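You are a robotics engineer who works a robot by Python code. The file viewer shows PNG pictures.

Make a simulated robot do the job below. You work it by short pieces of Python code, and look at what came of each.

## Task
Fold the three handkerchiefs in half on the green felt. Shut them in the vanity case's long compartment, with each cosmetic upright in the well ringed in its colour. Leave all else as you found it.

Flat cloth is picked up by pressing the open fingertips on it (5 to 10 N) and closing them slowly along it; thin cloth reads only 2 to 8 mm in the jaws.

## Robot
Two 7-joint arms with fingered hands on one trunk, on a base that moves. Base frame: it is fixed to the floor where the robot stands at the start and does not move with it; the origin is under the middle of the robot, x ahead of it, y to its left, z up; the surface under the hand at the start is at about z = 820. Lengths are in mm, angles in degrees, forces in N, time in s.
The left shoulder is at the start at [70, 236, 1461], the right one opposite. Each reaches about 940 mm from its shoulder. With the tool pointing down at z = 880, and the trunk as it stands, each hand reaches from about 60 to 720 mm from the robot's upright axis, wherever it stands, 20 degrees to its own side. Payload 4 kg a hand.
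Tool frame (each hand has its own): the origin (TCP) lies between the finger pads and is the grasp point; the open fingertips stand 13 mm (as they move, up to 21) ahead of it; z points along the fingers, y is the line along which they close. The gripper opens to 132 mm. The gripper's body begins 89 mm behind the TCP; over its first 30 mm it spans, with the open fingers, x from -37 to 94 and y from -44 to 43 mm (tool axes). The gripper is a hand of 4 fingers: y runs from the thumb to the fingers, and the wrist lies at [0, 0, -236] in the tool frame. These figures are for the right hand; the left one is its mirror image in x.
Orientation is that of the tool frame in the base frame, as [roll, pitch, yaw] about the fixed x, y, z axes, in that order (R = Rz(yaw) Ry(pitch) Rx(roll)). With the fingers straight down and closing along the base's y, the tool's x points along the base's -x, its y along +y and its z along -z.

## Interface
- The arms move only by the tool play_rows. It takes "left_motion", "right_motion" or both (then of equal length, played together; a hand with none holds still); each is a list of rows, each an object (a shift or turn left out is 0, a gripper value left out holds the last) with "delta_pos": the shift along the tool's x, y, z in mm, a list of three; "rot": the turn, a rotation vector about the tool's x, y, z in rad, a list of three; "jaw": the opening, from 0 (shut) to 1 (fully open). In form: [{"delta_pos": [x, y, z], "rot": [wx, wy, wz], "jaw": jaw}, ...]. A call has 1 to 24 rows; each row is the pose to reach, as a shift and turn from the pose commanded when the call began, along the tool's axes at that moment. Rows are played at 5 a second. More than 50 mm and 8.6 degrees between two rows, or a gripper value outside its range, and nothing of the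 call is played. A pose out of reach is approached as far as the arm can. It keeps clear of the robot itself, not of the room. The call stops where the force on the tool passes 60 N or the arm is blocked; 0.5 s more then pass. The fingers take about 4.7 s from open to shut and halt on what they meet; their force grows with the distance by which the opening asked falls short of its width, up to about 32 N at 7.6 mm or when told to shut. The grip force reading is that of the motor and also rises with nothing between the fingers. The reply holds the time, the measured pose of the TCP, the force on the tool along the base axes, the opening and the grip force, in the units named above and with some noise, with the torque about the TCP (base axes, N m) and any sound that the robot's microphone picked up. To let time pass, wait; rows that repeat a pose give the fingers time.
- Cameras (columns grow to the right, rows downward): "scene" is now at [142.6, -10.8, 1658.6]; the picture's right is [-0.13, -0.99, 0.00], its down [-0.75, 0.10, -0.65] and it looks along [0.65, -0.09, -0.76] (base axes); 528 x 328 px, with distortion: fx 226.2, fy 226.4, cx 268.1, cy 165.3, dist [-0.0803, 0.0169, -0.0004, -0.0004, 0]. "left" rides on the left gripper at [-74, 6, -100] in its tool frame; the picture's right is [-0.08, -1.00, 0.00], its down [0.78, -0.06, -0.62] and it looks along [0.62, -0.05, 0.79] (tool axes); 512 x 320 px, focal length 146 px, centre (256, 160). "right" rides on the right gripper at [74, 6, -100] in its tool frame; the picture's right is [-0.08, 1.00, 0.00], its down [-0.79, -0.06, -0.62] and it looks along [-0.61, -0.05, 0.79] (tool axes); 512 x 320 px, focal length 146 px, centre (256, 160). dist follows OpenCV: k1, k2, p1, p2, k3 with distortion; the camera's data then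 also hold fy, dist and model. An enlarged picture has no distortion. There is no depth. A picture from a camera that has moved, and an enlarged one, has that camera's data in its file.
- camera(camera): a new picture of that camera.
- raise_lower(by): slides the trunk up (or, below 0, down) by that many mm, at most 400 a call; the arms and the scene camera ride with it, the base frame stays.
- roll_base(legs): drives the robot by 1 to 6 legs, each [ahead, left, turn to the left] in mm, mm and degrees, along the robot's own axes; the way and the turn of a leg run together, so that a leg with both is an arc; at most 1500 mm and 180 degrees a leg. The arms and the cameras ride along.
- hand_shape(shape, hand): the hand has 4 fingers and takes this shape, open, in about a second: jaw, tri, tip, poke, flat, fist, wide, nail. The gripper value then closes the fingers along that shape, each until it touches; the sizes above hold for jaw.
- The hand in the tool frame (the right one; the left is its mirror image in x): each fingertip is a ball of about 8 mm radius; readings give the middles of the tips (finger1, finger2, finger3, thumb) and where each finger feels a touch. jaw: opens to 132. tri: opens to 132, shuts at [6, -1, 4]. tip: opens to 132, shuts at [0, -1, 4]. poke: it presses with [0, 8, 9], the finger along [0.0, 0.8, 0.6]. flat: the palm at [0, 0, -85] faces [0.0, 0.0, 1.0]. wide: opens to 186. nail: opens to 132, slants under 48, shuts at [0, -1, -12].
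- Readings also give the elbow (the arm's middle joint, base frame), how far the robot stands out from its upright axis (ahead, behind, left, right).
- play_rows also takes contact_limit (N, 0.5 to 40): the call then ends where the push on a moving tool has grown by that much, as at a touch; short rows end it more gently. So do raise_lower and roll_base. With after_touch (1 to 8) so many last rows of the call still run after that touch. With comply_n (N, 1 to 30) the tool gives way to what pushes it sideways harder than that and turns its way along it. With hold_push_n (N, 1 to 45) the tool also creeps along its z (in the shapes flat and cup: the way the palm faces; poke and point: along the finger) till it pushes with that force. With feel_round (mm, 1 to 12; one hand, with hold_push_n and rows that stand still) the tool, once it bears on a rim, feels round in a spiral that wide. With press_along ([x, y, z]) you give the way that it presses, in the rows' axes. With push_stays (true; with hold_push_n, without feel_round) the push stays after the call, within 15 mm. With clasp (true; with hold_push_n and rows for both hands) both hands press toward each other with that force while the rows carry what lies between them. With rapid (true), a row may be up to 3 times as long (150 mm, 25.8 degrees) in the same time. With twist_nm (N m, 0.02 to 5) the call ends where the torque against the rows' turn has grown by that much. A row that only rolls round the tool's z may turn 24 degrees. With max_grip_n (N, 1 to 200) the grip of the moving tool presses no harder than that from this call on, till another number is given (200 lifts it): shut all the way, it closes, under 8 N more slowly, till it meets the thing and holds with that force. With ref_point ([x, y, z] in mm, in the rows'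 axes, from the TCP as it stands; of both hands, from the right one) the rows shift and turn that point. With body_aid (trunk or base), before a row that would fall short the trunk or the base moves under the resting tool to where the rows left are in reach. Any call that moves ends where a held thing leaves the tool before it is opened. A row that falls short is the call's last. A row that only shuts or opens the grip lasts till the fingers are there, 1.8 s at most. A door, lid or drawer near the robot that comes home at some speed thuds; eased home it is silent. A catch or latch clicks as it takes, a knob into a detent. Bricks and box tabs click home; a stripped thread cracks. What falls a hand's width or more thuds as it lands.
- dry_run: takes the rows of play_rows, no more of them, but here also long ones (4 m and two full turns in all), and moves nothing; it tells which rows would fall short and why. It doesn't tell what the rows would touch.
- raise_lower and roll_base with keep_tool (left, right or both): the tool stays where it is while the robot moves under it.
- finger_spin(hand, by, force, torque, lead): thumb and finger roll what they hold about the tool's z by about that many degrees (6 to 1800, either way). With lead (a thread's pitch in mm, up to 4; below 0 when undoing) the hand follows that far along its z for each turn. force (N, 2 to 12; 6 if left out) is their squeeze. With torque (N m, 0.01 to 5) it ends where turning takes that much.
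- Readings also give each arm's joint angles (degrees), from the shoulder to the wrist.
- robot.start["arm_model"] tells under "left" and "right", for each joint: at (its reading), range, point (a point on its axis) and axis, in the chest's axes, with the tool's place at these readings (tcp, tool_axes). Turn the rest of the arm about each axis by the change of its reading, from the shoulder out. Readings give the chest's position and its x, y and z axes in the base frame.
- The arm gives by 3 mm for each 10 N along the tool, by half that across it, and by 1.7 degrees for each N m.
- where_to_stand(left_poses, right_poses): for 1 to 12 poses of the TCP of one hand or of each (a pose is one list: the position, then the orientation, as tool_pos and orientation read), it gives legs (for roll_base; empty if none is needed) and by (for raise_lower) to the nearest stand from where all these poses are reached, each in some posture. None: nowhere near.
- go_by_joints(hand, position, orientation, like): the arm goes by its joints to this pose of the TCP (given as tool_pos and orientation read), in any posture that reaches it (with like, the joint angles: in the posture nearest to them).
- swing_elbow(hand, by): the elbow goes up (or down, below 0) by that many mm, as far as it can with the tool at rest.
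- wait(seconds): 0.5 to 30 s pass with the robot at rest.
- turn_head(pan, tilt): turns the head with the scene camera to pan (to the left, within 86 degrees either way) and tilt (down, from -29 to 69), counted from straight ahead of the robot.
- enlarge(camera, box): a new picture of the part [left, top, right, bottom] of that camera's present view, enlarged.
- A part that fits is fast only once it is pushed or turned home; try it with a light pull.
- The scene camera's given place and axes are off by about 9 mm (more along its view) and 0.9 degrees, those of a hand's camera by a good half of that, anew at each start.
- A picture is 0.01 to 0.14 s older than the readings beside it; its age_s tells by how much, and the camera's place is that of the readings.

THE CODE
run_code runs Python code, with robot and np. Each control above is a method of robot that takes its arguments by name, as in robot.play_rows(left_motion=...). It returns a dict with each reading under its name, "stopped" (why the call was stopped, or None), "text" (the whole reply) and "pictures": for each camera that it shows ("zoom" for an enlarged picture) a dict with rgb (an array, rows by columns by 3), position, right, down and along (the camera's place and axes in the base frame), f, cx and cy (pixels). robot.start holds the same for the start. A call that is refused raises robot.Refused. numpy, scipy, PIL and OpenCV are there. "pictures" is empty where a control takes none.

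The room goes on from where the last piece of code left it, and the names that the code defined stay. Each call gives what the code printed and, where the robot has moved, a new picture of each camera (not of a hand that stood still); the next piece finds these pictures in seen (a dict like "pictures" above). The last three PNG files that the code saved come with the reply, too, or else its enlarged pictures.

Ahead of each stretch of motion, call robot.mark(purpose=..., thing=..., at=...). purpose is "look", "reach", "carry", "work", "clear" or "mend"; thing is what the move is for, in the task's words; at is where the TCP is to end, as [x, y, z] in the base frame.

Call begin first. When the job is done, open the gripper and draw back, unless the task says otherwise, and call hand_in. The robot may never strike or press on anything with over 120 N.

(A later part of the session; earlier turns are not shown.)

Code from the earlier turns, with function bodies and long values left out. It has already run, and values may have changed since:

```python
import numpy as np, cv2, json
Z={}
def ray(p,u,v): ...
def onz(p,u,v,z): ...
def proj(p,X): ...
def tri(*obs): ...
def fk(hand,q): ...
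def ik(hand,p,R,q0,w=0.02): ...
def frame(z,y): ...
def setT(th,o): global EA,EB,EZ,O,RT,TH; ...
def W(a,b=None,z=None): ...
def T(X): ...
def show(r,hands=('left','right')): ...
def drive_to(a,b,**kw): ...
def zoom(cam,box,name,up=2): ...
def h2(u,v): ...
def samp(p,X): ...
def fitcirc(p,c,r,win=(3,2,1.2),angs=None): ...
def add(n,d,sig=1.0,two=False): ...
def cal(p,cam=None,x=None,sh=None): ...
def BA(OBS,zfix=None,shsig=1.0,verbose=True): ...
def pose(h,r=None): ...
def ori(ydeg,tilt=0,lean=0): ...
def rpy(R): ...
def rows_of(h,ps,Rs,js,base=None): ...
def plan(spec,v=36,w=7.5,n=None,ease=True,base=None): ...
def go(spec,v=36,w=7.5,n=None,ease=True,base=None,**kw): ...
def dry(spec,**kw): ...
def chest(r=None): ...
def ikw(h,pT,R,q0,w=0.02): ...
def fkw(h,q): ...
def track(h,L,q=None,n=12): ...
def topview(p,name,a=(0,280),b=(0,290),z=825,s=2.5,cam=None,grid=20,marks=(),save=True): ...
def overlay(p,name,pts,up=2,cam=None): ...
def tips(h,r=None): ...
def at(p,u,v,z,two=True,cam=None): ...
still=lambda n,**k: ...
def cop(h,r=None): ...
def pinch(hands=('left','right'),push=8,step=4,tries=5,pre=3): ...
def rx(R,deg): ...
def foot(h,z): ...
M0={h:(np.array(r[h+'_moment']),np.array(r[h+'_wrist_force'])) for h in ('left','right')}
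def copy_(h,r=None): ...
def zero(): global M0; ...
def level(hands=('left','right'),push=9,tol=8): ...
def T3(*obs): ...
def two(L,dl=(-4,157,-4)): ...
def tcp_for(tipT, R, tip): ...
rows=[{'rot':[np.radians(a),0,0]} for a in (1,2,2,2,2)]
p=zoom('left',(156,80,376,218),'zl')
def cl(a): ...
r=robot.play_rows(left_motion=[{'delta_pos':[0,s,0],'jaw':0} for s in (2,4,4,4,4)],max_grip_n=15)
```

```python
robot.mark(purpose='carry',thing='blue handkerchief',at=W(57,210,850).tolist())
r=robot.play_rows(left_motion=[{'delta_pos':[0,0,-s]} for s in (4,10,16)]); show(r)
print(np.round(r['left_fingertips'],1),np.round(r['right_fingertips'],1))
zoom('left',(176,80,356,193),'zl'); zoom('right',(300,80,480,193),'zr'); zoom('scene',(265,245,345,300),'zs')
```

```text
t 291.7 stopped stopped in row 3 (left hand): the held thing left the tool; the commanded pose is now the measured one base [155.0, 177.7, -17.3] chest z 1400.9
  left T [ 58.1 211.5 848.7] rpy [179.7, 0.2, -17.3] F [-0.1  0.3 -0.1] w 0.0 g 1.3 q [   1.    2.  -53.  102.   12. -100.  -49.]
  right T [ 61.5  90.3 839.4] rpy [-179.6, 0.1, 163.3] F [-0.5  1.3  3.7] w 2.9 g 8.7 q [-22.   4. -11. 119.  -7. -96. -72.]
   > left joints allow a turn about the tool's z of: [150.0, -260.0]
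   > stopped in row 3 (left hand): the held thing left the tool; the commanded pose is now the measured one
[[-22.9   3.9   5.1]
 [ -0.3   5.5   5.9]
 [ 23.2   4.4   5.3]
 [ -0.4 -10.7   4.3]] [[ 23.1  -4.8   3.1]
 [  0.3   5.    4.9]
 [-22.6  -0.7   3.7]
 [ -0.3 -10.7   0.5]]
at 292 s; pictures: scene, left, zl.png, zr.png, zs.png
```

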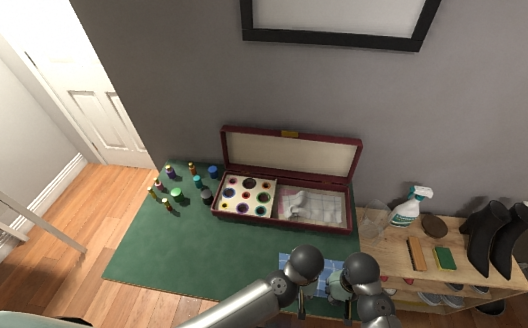

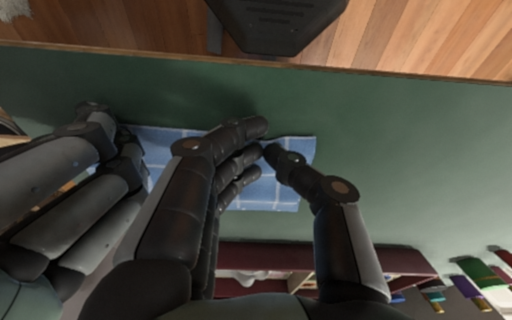

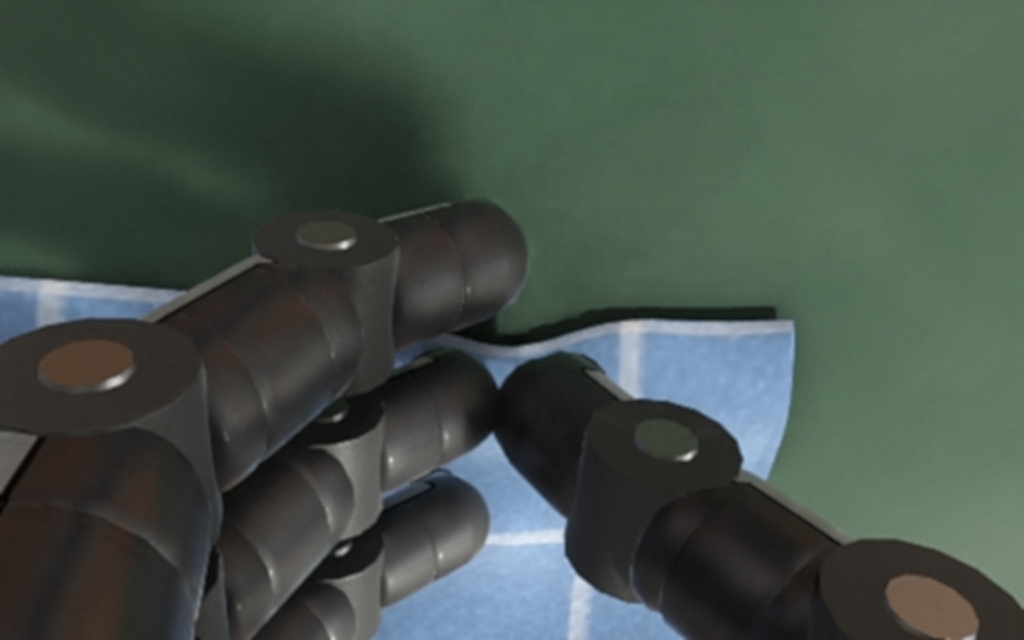

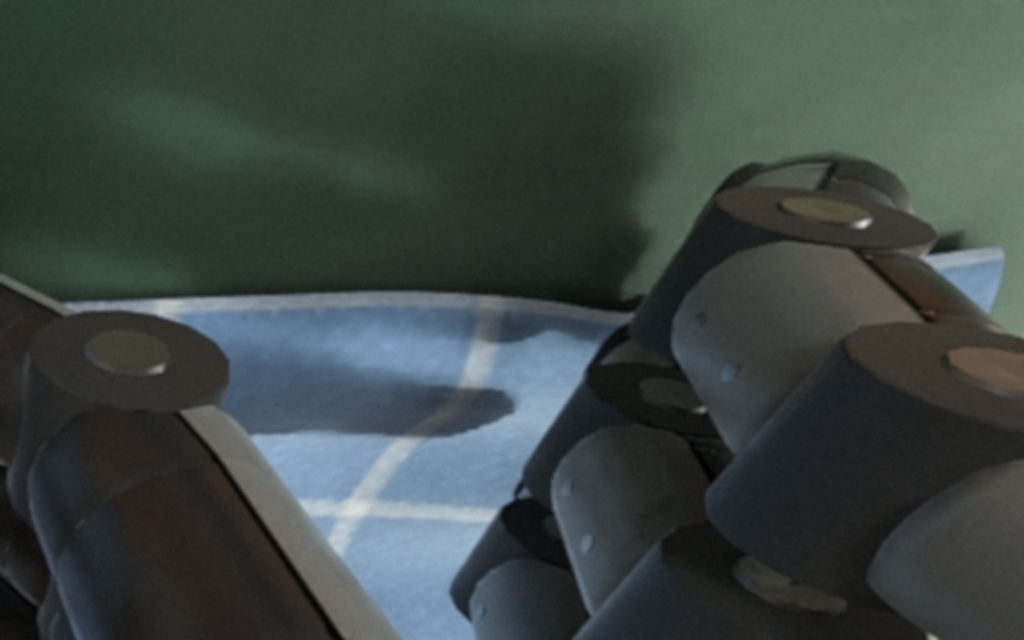

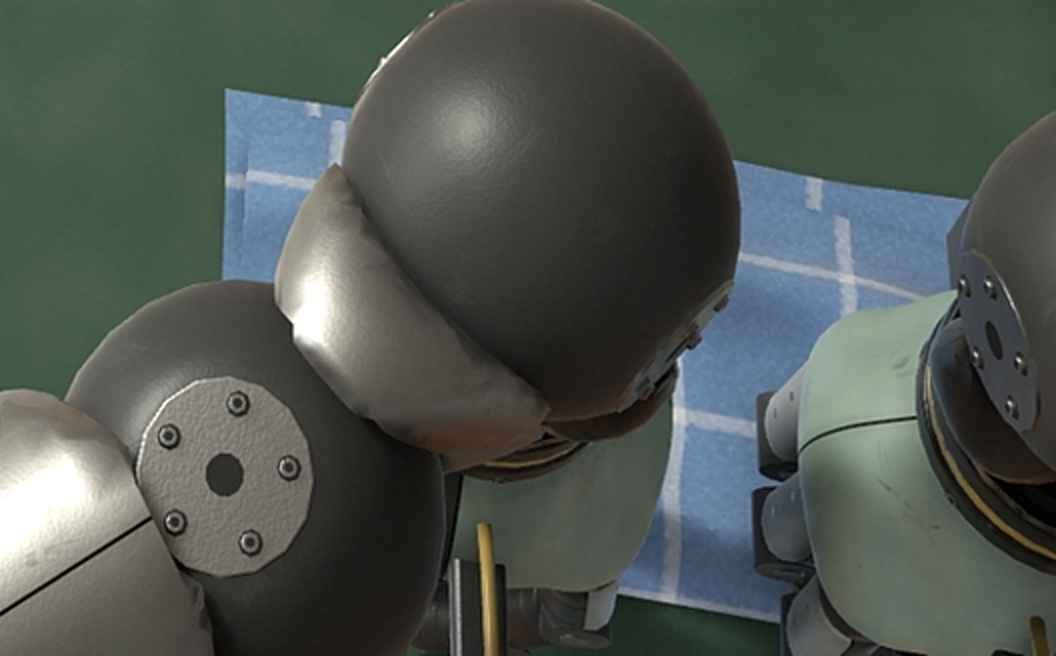

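```python
robot.mark(purpose='mend',thing='blue handkerchief',at=W(65,222,836).tolist())
Rl=ori(270,0,-1)
r=go({'left':[([62,218,854],Rl,20),([65,222,850],Rl,37),([65,222,840.5],Rl,37)]},v=14)
M0['left']=(np.array(r['left_moment']),np.array(r['left_wrist_force']))
r=robot.play_rows(left_motion=still(6),hold_push_n=8); show(r)
print(copy_('left'))
print(T(tips('left')).round(1))
p=zoom('left',(156,80,376,218),'zl'); overlay(p,'zl',foot('left',824))
```

```text
t 293.8 stopped None base [155.0, 177.7, -17.3] chest z 1401.0
  left T [ 64.6 222.  841.1] rpy [179.2, 0.2, -17.3] F [0.2 0.1 0. ] w 37.0 g 0.0 q [ -1.   2. -51. 101.  11. -99. -51.]
   > left joints allow a turn about the tool's z of: [160.0, -270.0]
t 295.3 stopped None base [155.0, 177.7, -17.3] chest z 1401.0
  left T [ 64.5 222.1 837. ] rpy [179.1, -0.1, -17.2] F [-0.7  1.   9. ] w 38.3 g 0.1 q [ -1.   2. -51. 101.  11. -98. -51.]
  right T [ 61.4  90.5 839.4] rpy [-179.5, 0.2, 163.3] F [0.1 0.9 3.9] w 2.9 g 8.9 q [-22.   4. -11. 118.  -7. -96. -72.]
   > left joints allow a turn about the tool's z of: [160.0, -270.0]
(-26.8, 9.0)
[[ 42.1 195.6 831.8]
 [ 64.4 194.4 832.8]
 [ 88.  194.3 832.1]
 [ 64.6 250.1 833.9]]
at 295 s; pictures: scene, left, zl.png
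```

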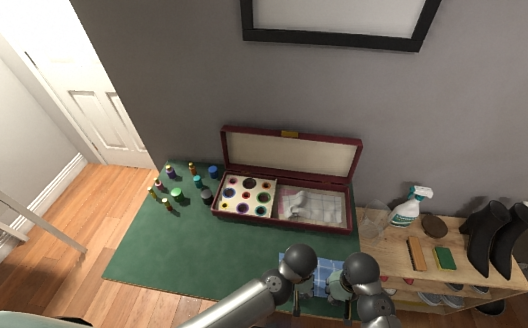

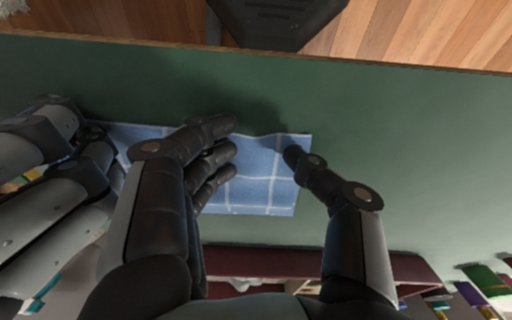

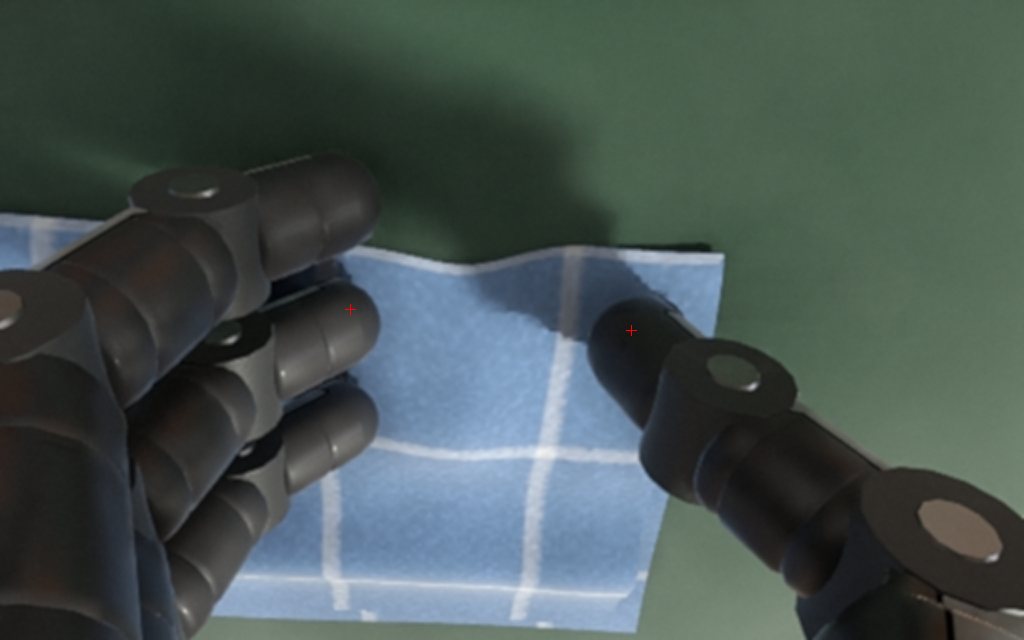

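```python
a=np.radians(1.4)
rows=[{'rot':[a,0,0]}]+[{'rot':[a,0,0],'delta_pos':[0,s,0.2],'jaw':0} for s in (2,4,6,8,10,12,13,13,13,13)]
r=robot.play_rows(left_motion=rows,max_grip_n=13); show(r)
print(copy_('left'))
print(np.round(r['left_fingertips'],1),np.round(r['right_fingertips'],1))
zoom('left',(176,90,356,203),'zl'); zoom('right',(200,80,440,230),'zr')
```

```text
t 298.0 stopped None base [154.9, 177.7, -17.3] chest z 1401.0
  left T [ 65.4 208.  837. ] rpy [-179.9, 0.0, -17.3] F [-0.   1.   6.7] w 12.3 g 13.1 q [  1.   1. -53.  98.  11. -98. -48.]
  right T [ 61.4  90.5 839.5] rpy [-179.5, 0.2, 163.3] F [-0.1  1.7  4.1] w 2.9 g 9.2 q [-22.   4. -11. 118.  -7. -96. -72.]
   > left joints allow a turn about the tool's z of: [150.0, -270.0]
(-10.5, 6.7)
[[-22.4  -1.    4.9]
 [  0.3   7.8   4.2]
 [ 23.3   2.7   4.6]
 [ -0.3 -25.5   2.9]] [[ 23.1  -4.8   3.1]
 [  0.3   5.    4.9]
 [-22.6  -0.7   3.7]
 [ -0.3 -10.7   0.5]]
at 298 s; pictures: scene, left, zl.png, zr.png
```

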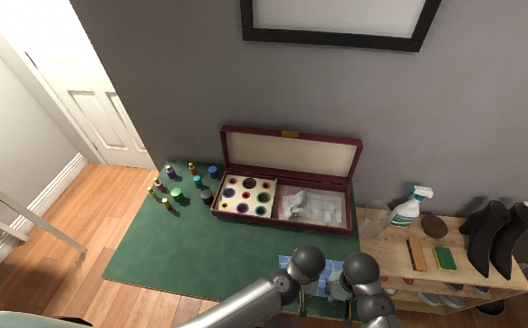

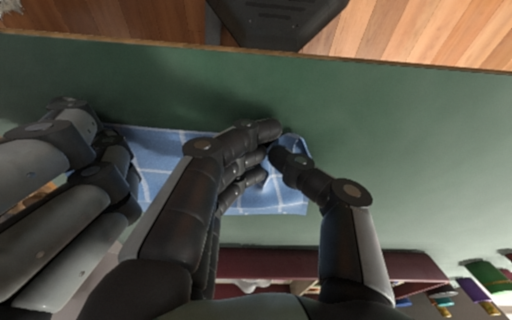

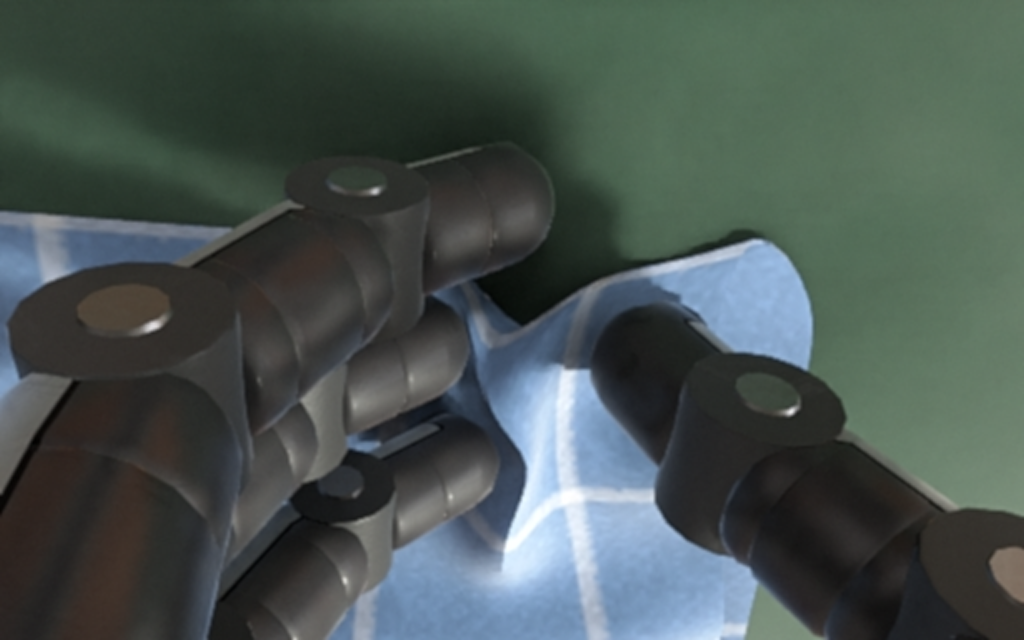

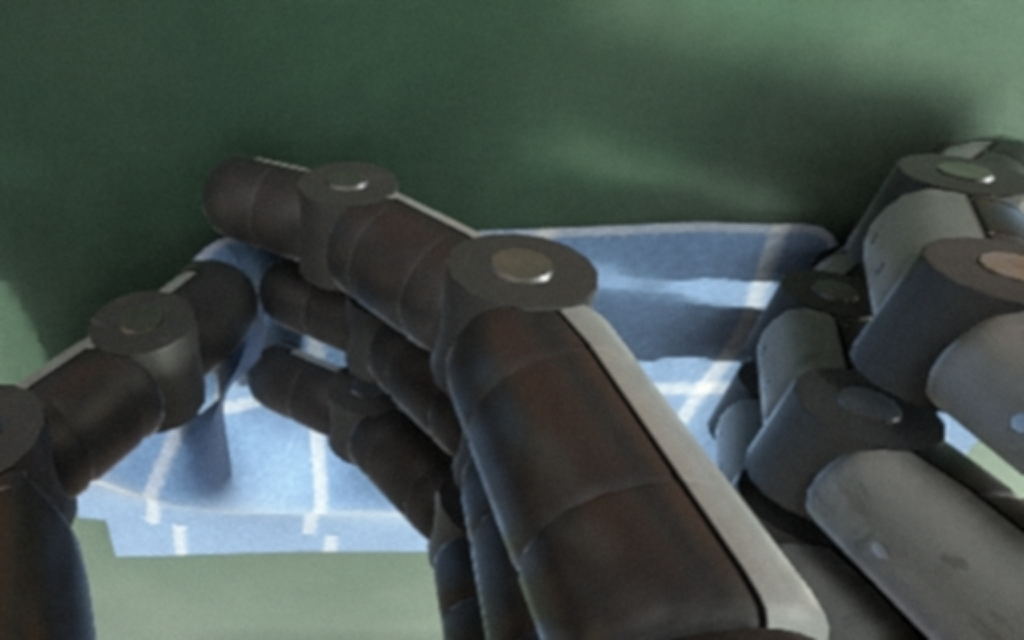

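```python
r=robot.play_rows(left_motion=[{'delta_pos':[0,s,-0.3],'jaw':0} for s in (1,2,3,3,3,3)],max_grip_n=15); show(r)
print(copy_('left'))
print(np.round(r['left_fingertips'],1),np.round(r['right_fingertips'],1))
zoom('left',(196,100,336,188),'zl')
```

```text
t 300.5 stopped None base [155.0, 177.8, -17.3] chest z 1401.0
  left T [ 65.4 206.8 836.1] rpy [-179.8, 0.1, -17.2] F [-0.   2.4  5. ] w 1.1 g 15.2 q [  2.   1. -53.  98.  11. -98. -48.]
  right T [ 61.4  90.6 839.4] rpy [-179.5, 0.2, 163.3] F [-0.1  0.9  3.8] w 2.9 g 8.7 q [-22.   4. -11. 118.  -7. -96. -72.]
   > left joints allow a turn about the tool's z of: [150.0, -270.0]
(8.8, 5.0)
[[-23.9  -7.3   2.1]
 [ -0.3   0.6   4.3]
 [ 23.   -8.    1.1]
 [ -0.6 -11.    0.1]] [[ 23.1  -4.8   3.1]
 [  0.3   5.    4.9]
 [-22.6  -0.7   3.7]
 [ -0.2 -13.1   1.2]]
at 301 s; pictures: scene, left, zl.png
```

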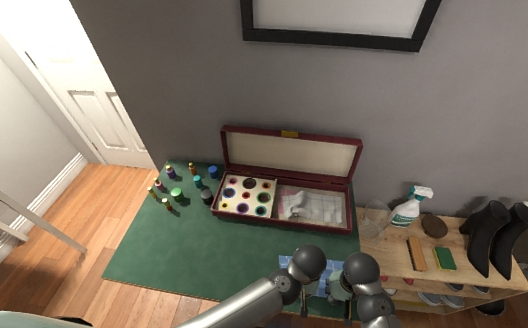

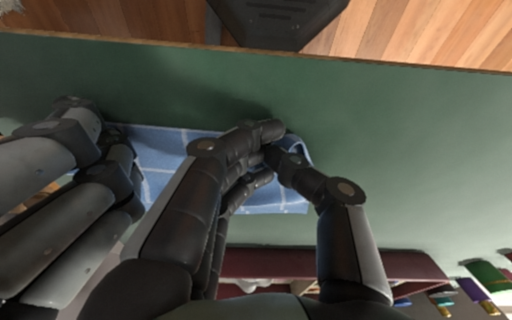

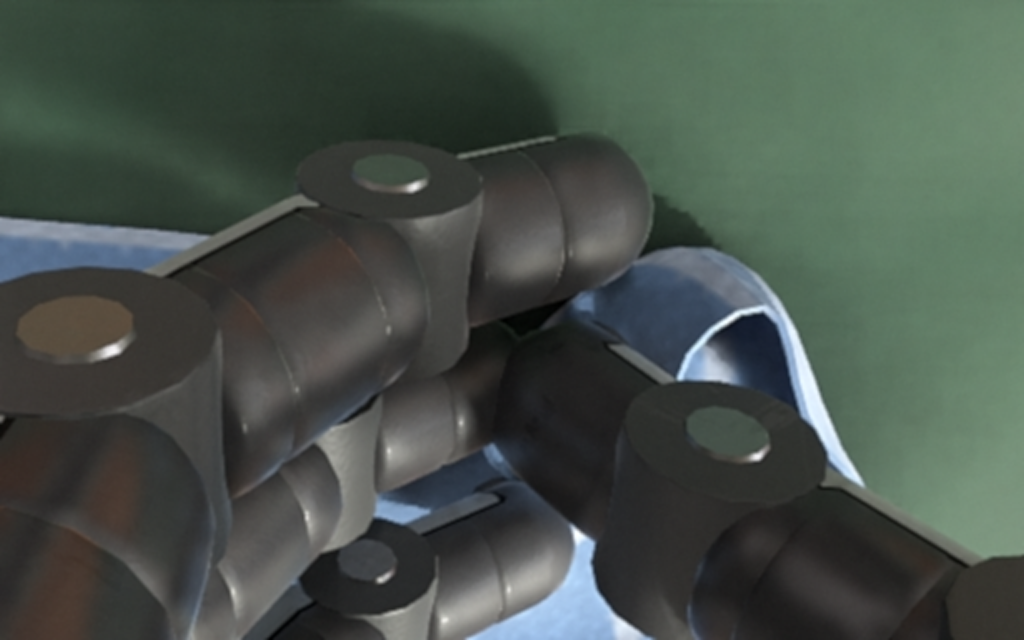

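```python
robot.mark(purpose='carry',thing='blue handkerchief',at=W(65,207,854).tolist())
r=robot.play_rows(left_motion=[{'delta_pos':[0,0,-s]} for s in (3,8,14,20)],max_grip_n=10); show(r)
print(np.round(r['left_fingertips'],1),np.round(r['right_fingertips'],1))
zoom('left',(176,80,356,193),'zl'); zoom('right',(300,80,480,193),'zr'); zoom('scene',(265,245,345,300),'zs')
```

```text
t 302.5 stopped stopped in row 4 (left hand): the held thing left the tool; the commanded pose is now the measured one base [155.0, 177.7, -17.3] chest z 1400.9
  left T [ 64.5 205.5 854.1] rpy [-179.8, 0.1, -17.2] F [ 0.2  0.3 -0.1] w 3.1 g 10.2 q [   2.    1.  -54.  100.   11. -101.  -48.]
  right T [ 61.1  90.1 840. ] rpy [-179.5, 0.1, 163.3] F [-0.1  0.7  1. ] w 2.9 g 8.7 q [-22.   4. -11. 119.  -7. -96. -72.]
   > left joints allow a turn about the tool's z of: [130.0, -260.0]
   > stopped in row 4 (left hand): the held thing left the tool; the commanded pose is now the measured one
[[-23.6  -1.7   2.8]
 [  0.4   2.1   4.9]
 [ 22.9  -2.7   2.8]
 [ -0.3 -12.1   0.4]] [[ 23.1  -4.8   3.1]
 [  0.3   5.    4.9]
 [-22.6  -0.7   3.7]
 [ -0.2 -13.1   1.2]]
at 302 s; pictures: scene, left, zl.png, zr.png, zs.png
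```

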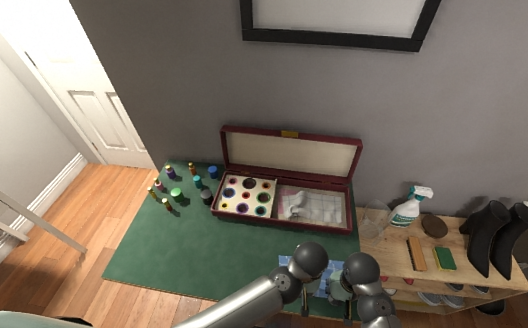

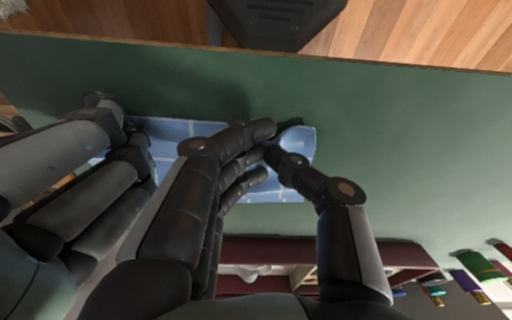

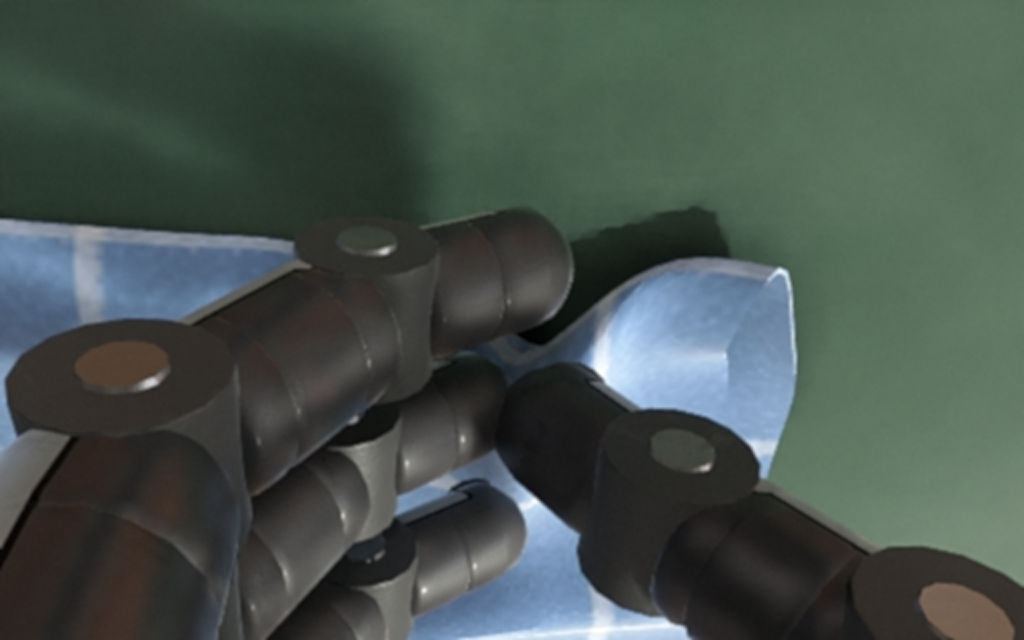

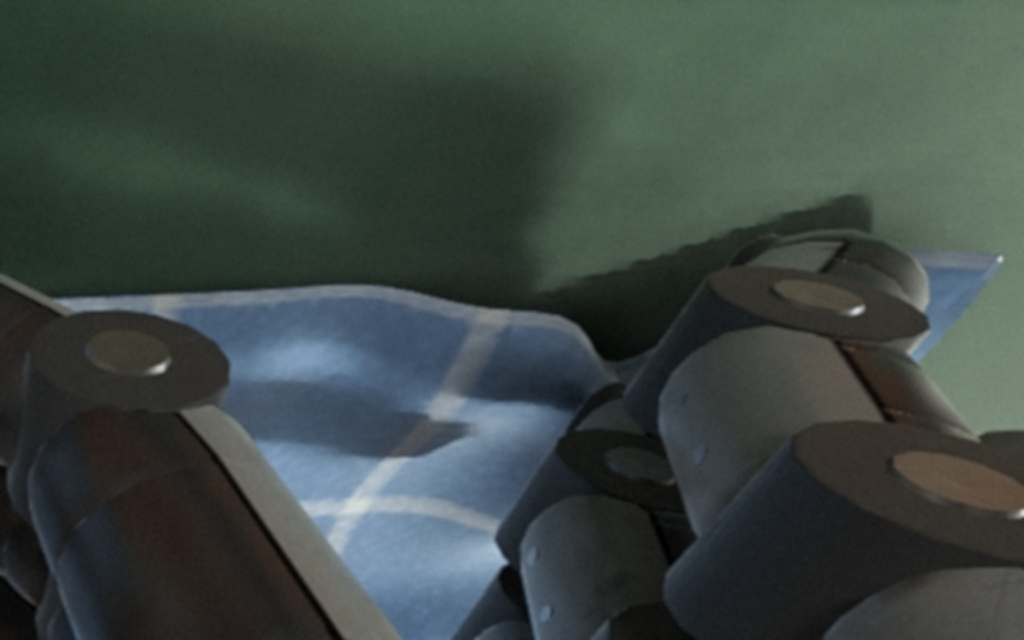

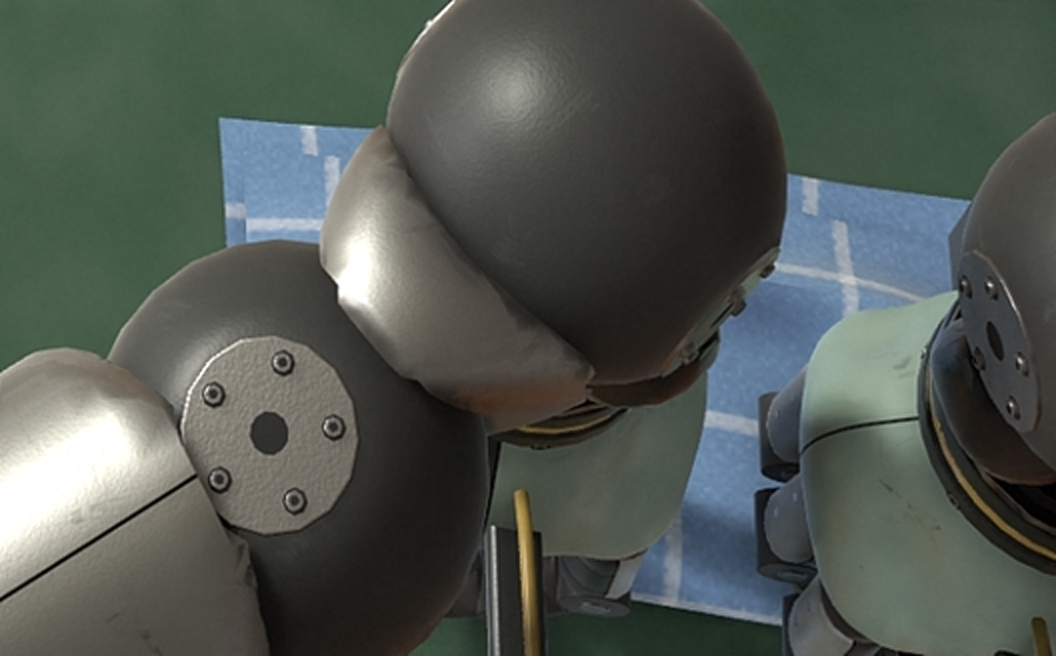

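```python
def two2(L,dl=(3,116,-3)):
    return {'left':[([a+dl[0],b+dl[1],z+dl[2]],ori(270,t)) for a,b,z,t in L],'right':[([a,b,z],ori(90,t)) for a,b,z,t in L]}
sp=two2([(66,90,866,1),(105,94,925,8),(160,102,985,16),(200,110,1025,22)])
robot.mark(purpose='carry',thing='blue handkerchief',at=W(326,122,856).tolist())
r=go(sp,v=18)
zoom('scene',(250,170,390,290),'zs'); zoom('left',(56,30,456,280),'zl')
```

```text
t 306.0 stopped None base [155.0, 177.7, -17.3] chest z 1401.0
  left T [ 203.1  226.4 1022.5] rpy [179.9, -21.8, -17.2] F [0.  0.2 0. ] w 0.0 g 2.6 q [  21.    5.  -54.  114.    7. -109.  -42.]
  right T [ 200.1  110.6 1024.9] rpy [-179.9, 21.9, 162.9] F [ 0.  -0.7  0.7] w 2.6 g 8.9 q [  -3.    4.  -14.  132.   -9. -106.  -67.]
   > left joints allow a turn about the tool's z of: [150.0, -240.0]
   > right joints allow a turn about the tool's z of: [260.0, -110.0]
at 306 s; pictures: scene, right, left, zs.png, zl.png
```

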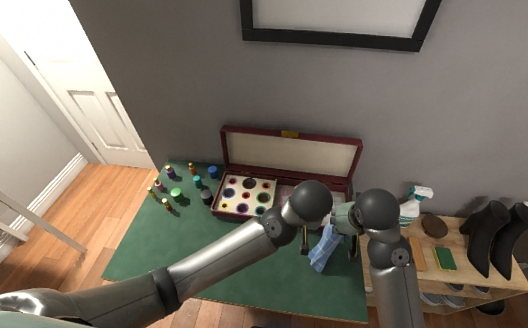

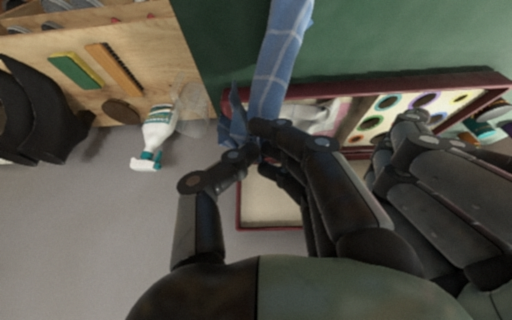

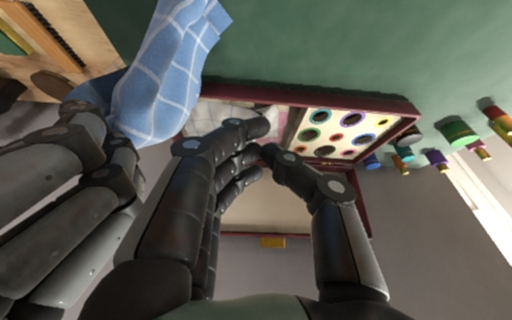

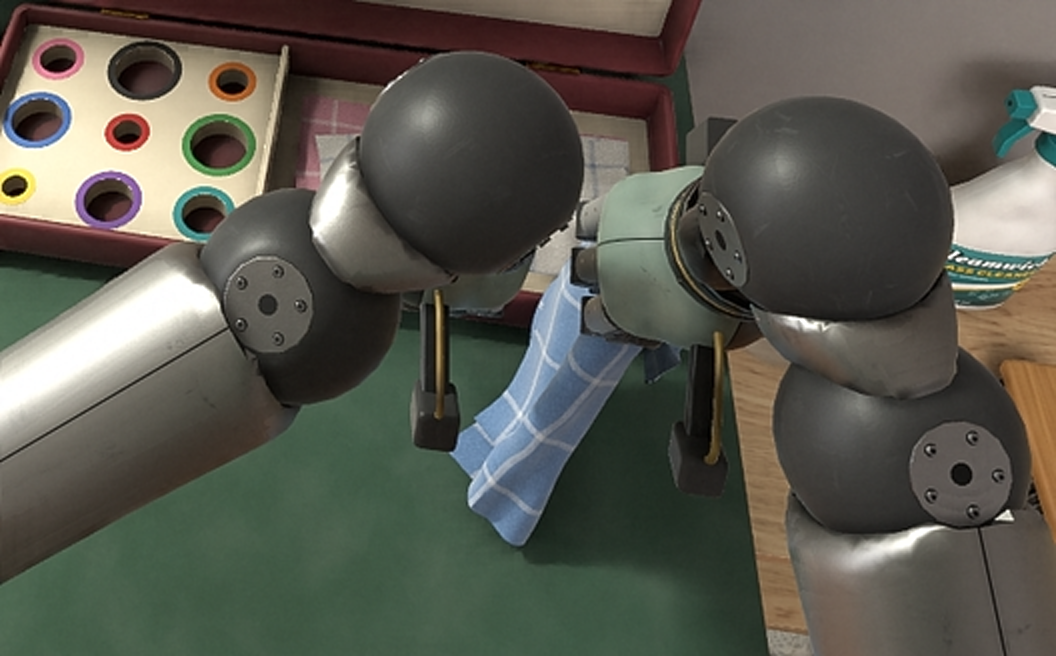

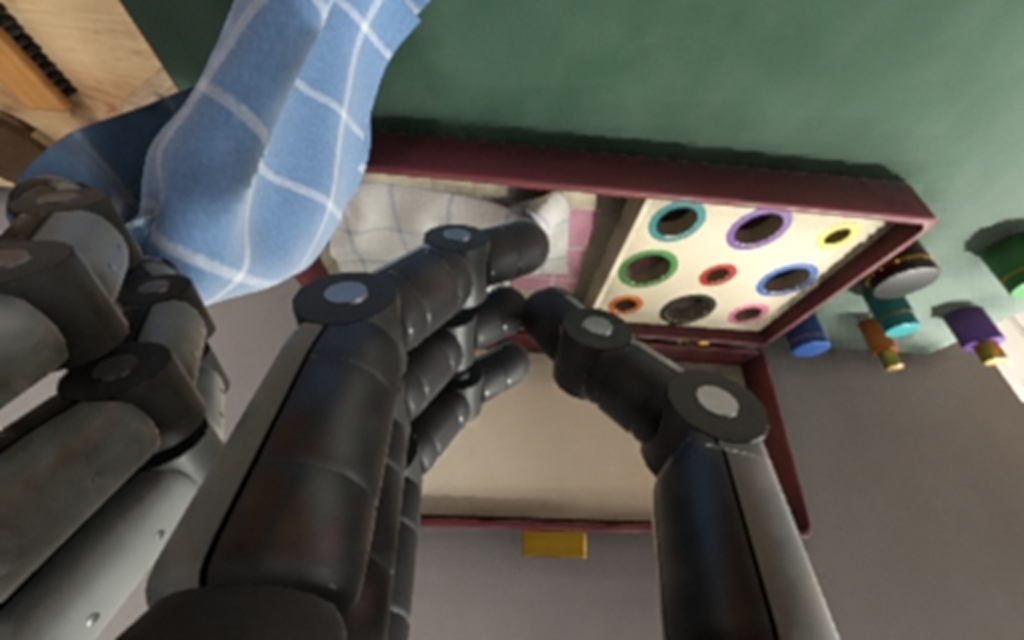

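```python
zoom('scene',(295,220,365,280),'zs'); zoom('left',(60,0,260,160),'zl'); zoom('right',(180,0,380,160),'zr')
```

```text
at 307 s; pictures: zs.png, zl.png, zr.png
```

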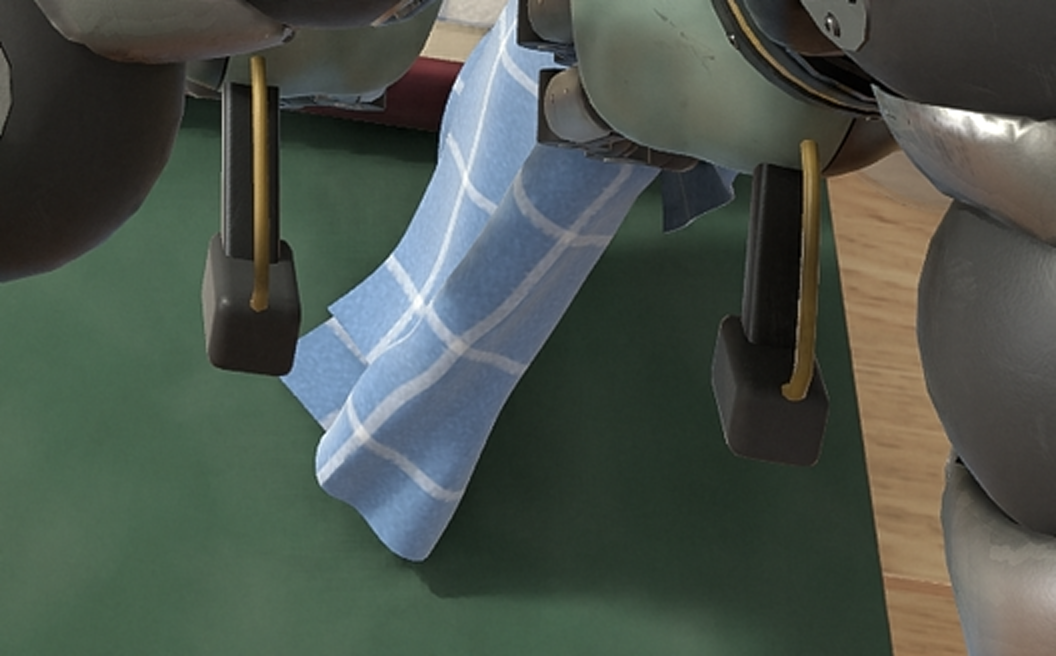

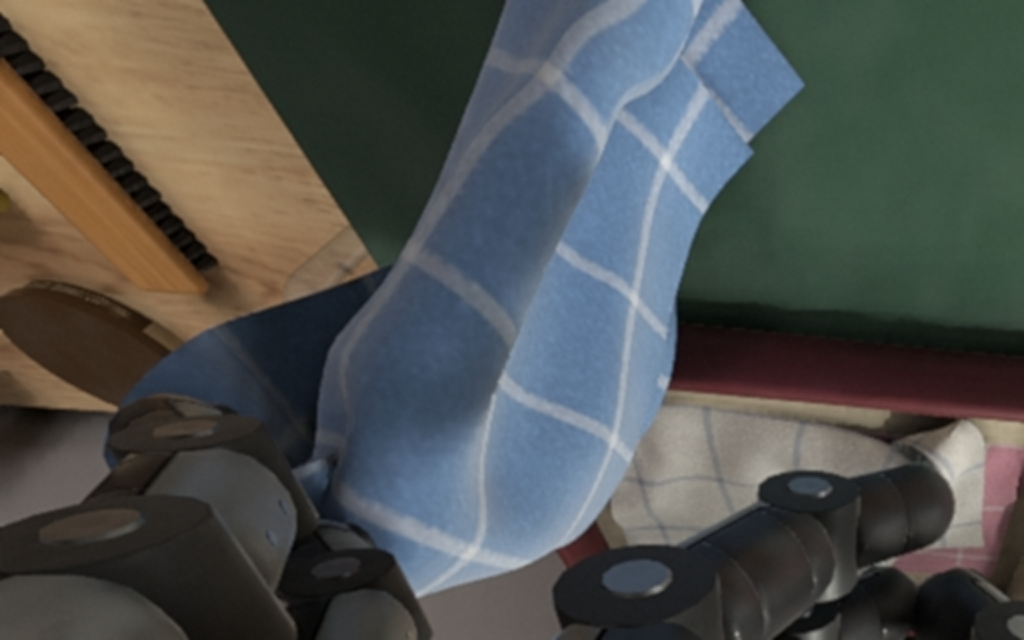

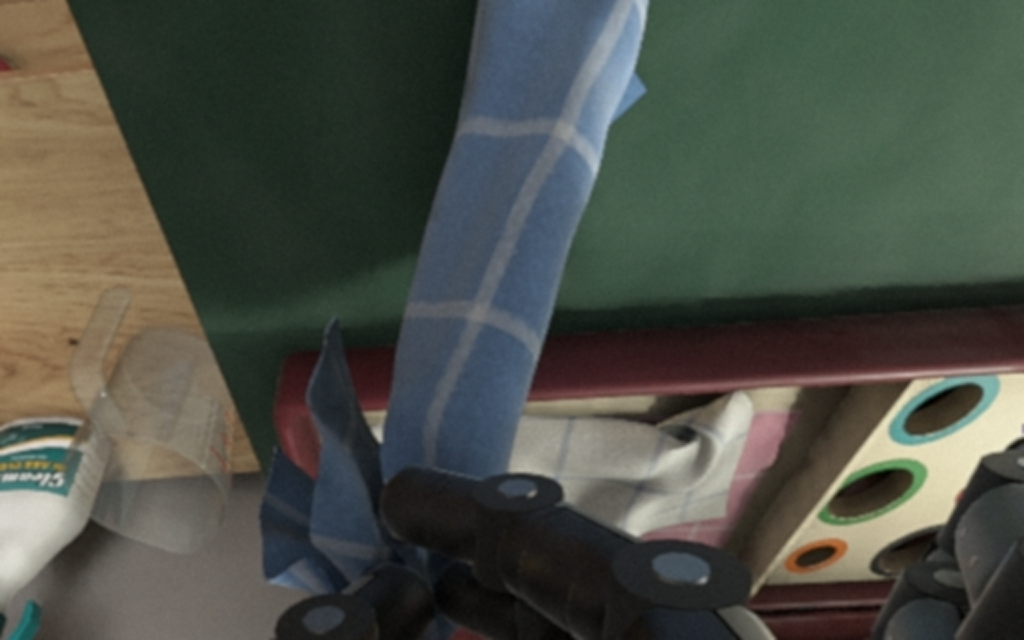

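```python
print('S0',T3(('zs',573,238,1),('zl',405,252,1),('zr',478,315,1)))
print('S1',T3(('zs',460,345,1),('zl',548,72,1),('zr',565,130,1)))
print('top corner',T3(('zs',330,308,1),('zl',752,152,1)))
print('bot corner',T3(('zs',278,378,1),('zl',805,85,1),('zr',647,92,1)))
print('x1',T3(('zs',420,303,1),('zl',665,162,1)))
print('x2',T3(('zs',466,178,1),('zl',636,302,1)))
print('edge at stripe3',T3(('zs',520,368,1),('zl',487,57,1),('zr',458,128,1)))
for z in (825,835,845,855,865): print(z,'S2',at(Z['zs'],360,437,z).round(),'end',at(Z['zs'],322,478,z).round(),'tip',at(Z['zs'],415,560,z).round())
print(T(tips('right')).round())
```

```text
S0 (array([167.8, 122.6, 969.6]), [3.3, 4.4, 1.9])
S1 (array([150.6, 145.3, 931.1]), [3.6, 4.4, 2.8])
top corner (array([148.2, 188. , 953.8]), [0.5, 0.5])
bot corner (array([172.7, 186.4, 842.1]), [3.3, 3.1, 4.4])
x1 (array([170.2, 155.9, 909.4]), [1.9, 1.9])
x2 (array([207.6, 140.2, 912.4]), [4.1, 4.1])
edge at stripe3 (array([154.8, 123.6, 911.4]), [4.3, 4.1, 3.5])
825 S2 [162. 161. 825.] end [147. 172. 825.] tip [127. 144. 825.]
835 S2 [158. 162. 835.] end [144. 174. 835.] tip [124. 145. 835.]
845 S2 [154. 163. 845.] end [140. 175. 845.] tip [121. 147. 845.]
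855 S2 [151. 165. 855.] end [137. 176. 855.] tip [117. 149. 855.]
865 S2 [147. 166. 865.] end [134. 178. 865.] tip [114. 150. 865.]
[[ 180.  106. 1013.]
 [ 202.  116. 1020.]
 [ 222.  110. 1030.]
 [ 200.   99. 1024.]]
at 307 s; pictures: none, as the robot has not moved
```

```python
Z['zl0']=Z['zl']; Z['zs0']=Z['zs']; Z['zr0']=Z['zr']
un=lambda v:np.array(v,float)/np.linalg.norm(v)
tt=un([-17,22,-39]); nn=un([-.72,.43,.56]); nn=un(nn-tt*(nn@tt)); cc=np.cross(tt,nn)
zt=un(-nn*np.cos(np.radians(22))+tt*np.sin(np.radians(22))); print(tt,nn,cc,zt)
Rg=RT@frame(zt,-cc)
G=np.array([141,161,905.])-12*nn; pre=G-58*zt; print(G,pre)
sp={'left':[([180,250,1003],ori(262,24,-6),4),([118,228,972],RT@frame(un(zt+[0,.12,0]),-cc+[.2,0,0]),36),(pre,Rg,60)]}
dry(sp); dry({'left':sp['left']+[(G,Rg,60)]})
```

```text
[-0.355  0.459 -0.814] [-0.715  0.428  0.553] [0.602 0.778 0.177] [ 0.53  -0.225 -0.818]
[149.58  155.867 898.364] [118.84  168.89  945.793]
10 rows
every row is in reach
left fingertips at the last pose, as now bent (base frame): [[480.0, -17.0, 928.0], [486.0, -36.0, 940.0], [498.0, -51.0, 953.0], [497.0, -27.0, 944.0]]
12 rows
every row is in reach
left fingertips at the last pose, as now bent (base frame): [[505.0, -38.0, 881.0], [512.0, -58.0, 892.0], [523.0, -73.0, 905.0], [523.0, -49.0, 897.0]]
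at 307 s; pictures: scene
```

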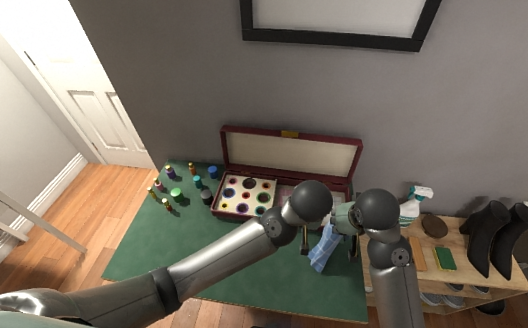

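```python
robot.mark(purpose='mend',thing='blue handkerchief',at=W(G).tolist())
r=go(sp,n=14,max_grip_n=9); print(T(tips('left')).round())
p=zoom('left',(136,40,376,240),'zl'); zoom('right',(220,0,420,140),'zr'); zoom('scene',(285,220,365,290),'zs')
```

```text
t 309.8 stopped None base [155.0, 177.7, -17.3] chest z 1400.5
  left T [119.4 168.9 945.2] rpy [-167.4, -33.2, -61.5] F [0.2 0.7 0. ] w 49.5 g 0.1 q [ 32.  18. -85. 116.  -9. -86. -32.]
   > left joints allow a turn about the tool's z of: [200.0, -280.0]
[[ 88. 155. 922.]
 [103. 141. 934.]
 [116. 129. 948.]
 [142. 195. 949.]]
at 310 s; pictures: scene, left, zl.png, zr.png, zs.png
```

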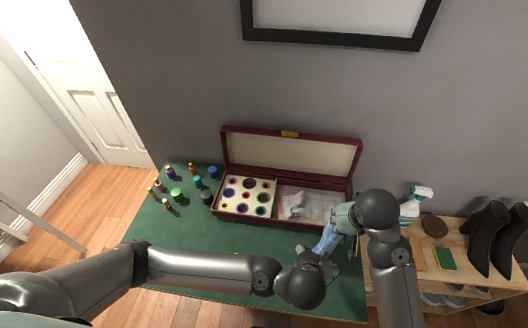

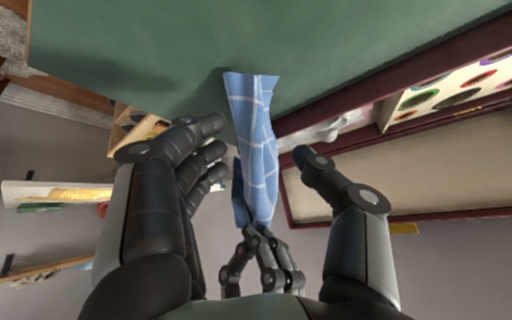

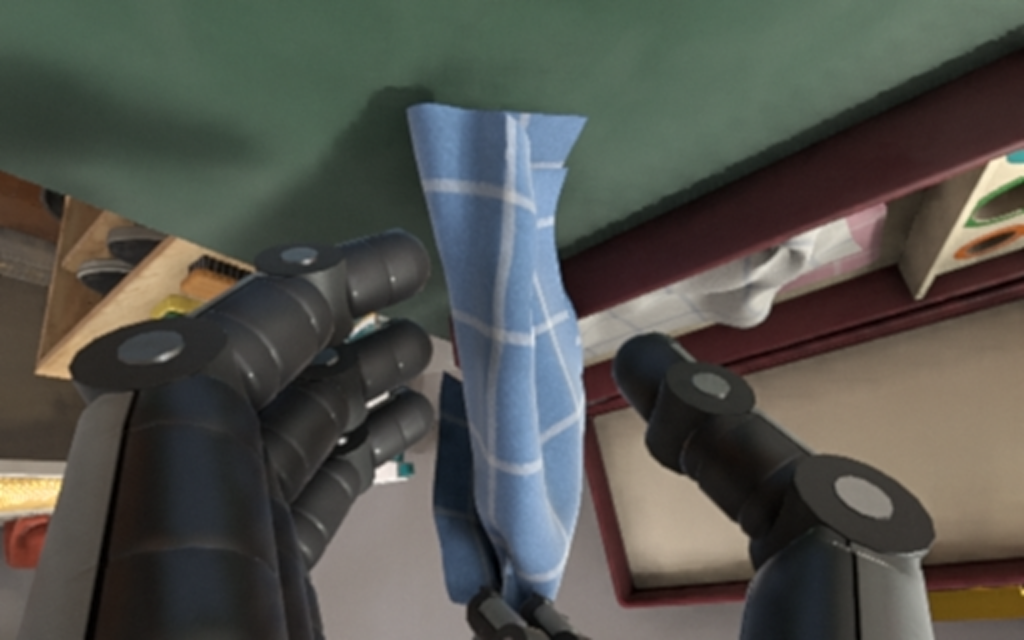

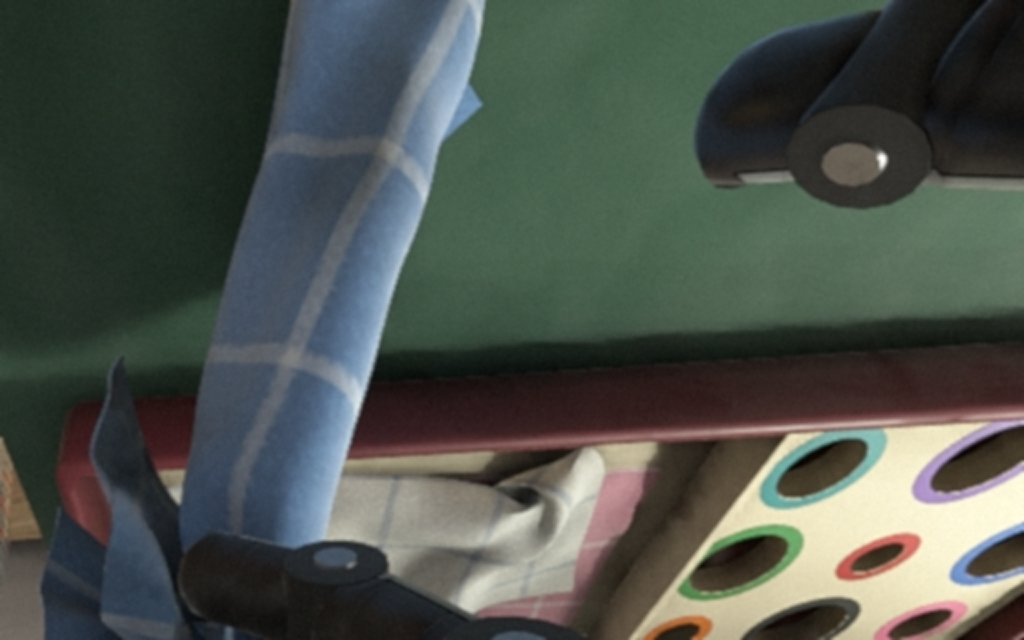

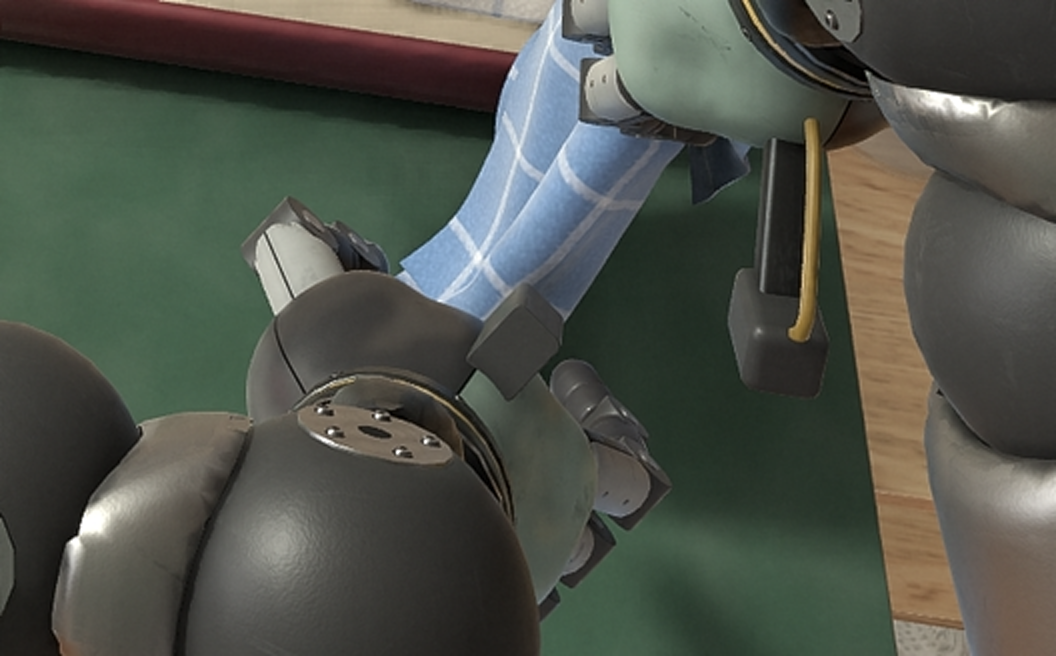

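```python
Z['zl1']=Z['zl']
pts={}
pts['S0']=T3(('zl1',492,465,1),('zl0',405,252,1),('zr0',478,315,1))
pts['S1']=T3(('zl1',500,337,1),('zl0',548,72,1),('zr0',565,130,1))
pts['S2']=T3(('zl1',510,196,1),('zs0',360,437,1))
pts['S1s']=T3(('zl1',500,337,1),('zs0',460,345,1))
pts['end']=T3(('zl1',511,115,1),('zs0',322,478,1))
pts['tip']=T3(('zl1',412,106,1),('zs0',415,560,1))
pts['bc']=T3(('zl1',586,117,1),('zl0',805,85,1),('zr0',647,92,1))
pts['tc']=T3(('zl1',566,168,1),('zl0',752,152,1))
pts['x1']=T3(('zl1',553,322,1),('zl0',636,302,1))
pts['x0']=T3(('zl1',577,417,1),('zl0',615,445,1))
pts['B2']=T3(('zl1',424,184,1),('zs0',458,497,1))
pts['B1']=T3(('zl1',457,316,1),('zr0',458,128,1))
pts['T1']=T3(('zl1',533,340,1),('zr0',598,168,1),('zl0',604,140,1))
p0,R0=pose('left')
for k,(X,e) in pts.items(): print(k,X,e,'tool',(R0.T@(W(X)-p0)).round())
```

```text
S0 [170.  118.7 960.6] [3.5, 3.5, 5.6] tool [68.  6. 25.]
S1 [152.4 141.9 918.5] [3.6, 4.0, 6.2] tool [21.  6. 45.]
S2 [143.6 163.3 869. ] [4.3, 4.3] tool [-24.   4.  76.]
S1s [157.5 141.7 913.3] [4.0, 4.0] tool [21.  4. 52.]
end [140.8 170.4 838.2] [4.1, 4.1] tool [-47.   6.  98.]
tip [120.7 141.8 832.2] [5.0, 5.0] tool [-45.  41.  99.]
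bc [176.6 185.8 826.3] [4.8, 3.9, 7.5] tool [-41. -26. 124.]
tc [198.6 161.2 818.1] [1.5, 1.5] tool [-18. -18. 148.]
x1 [221.9 128.1 882.5] [2.2, 2.2] tool [ 51. -18. 115.]
x0 [244.2 123.8 929.7] [0.2, 0.2] tool [ 93. -37.  89.]
B2 [134.7 131.9 851.8] [4.8, 4.8] tool [-20.  37.  93.]
B1 [160.  119.4 896. ] [3.3, 3.3] tool [26. 23. 73.]
T1 [161.5 150.5 920.2] [3.7, 5.3, 3.4] tool [22. -6. 47.]
at 310 s; pictures: none, as the robot has not moved
```

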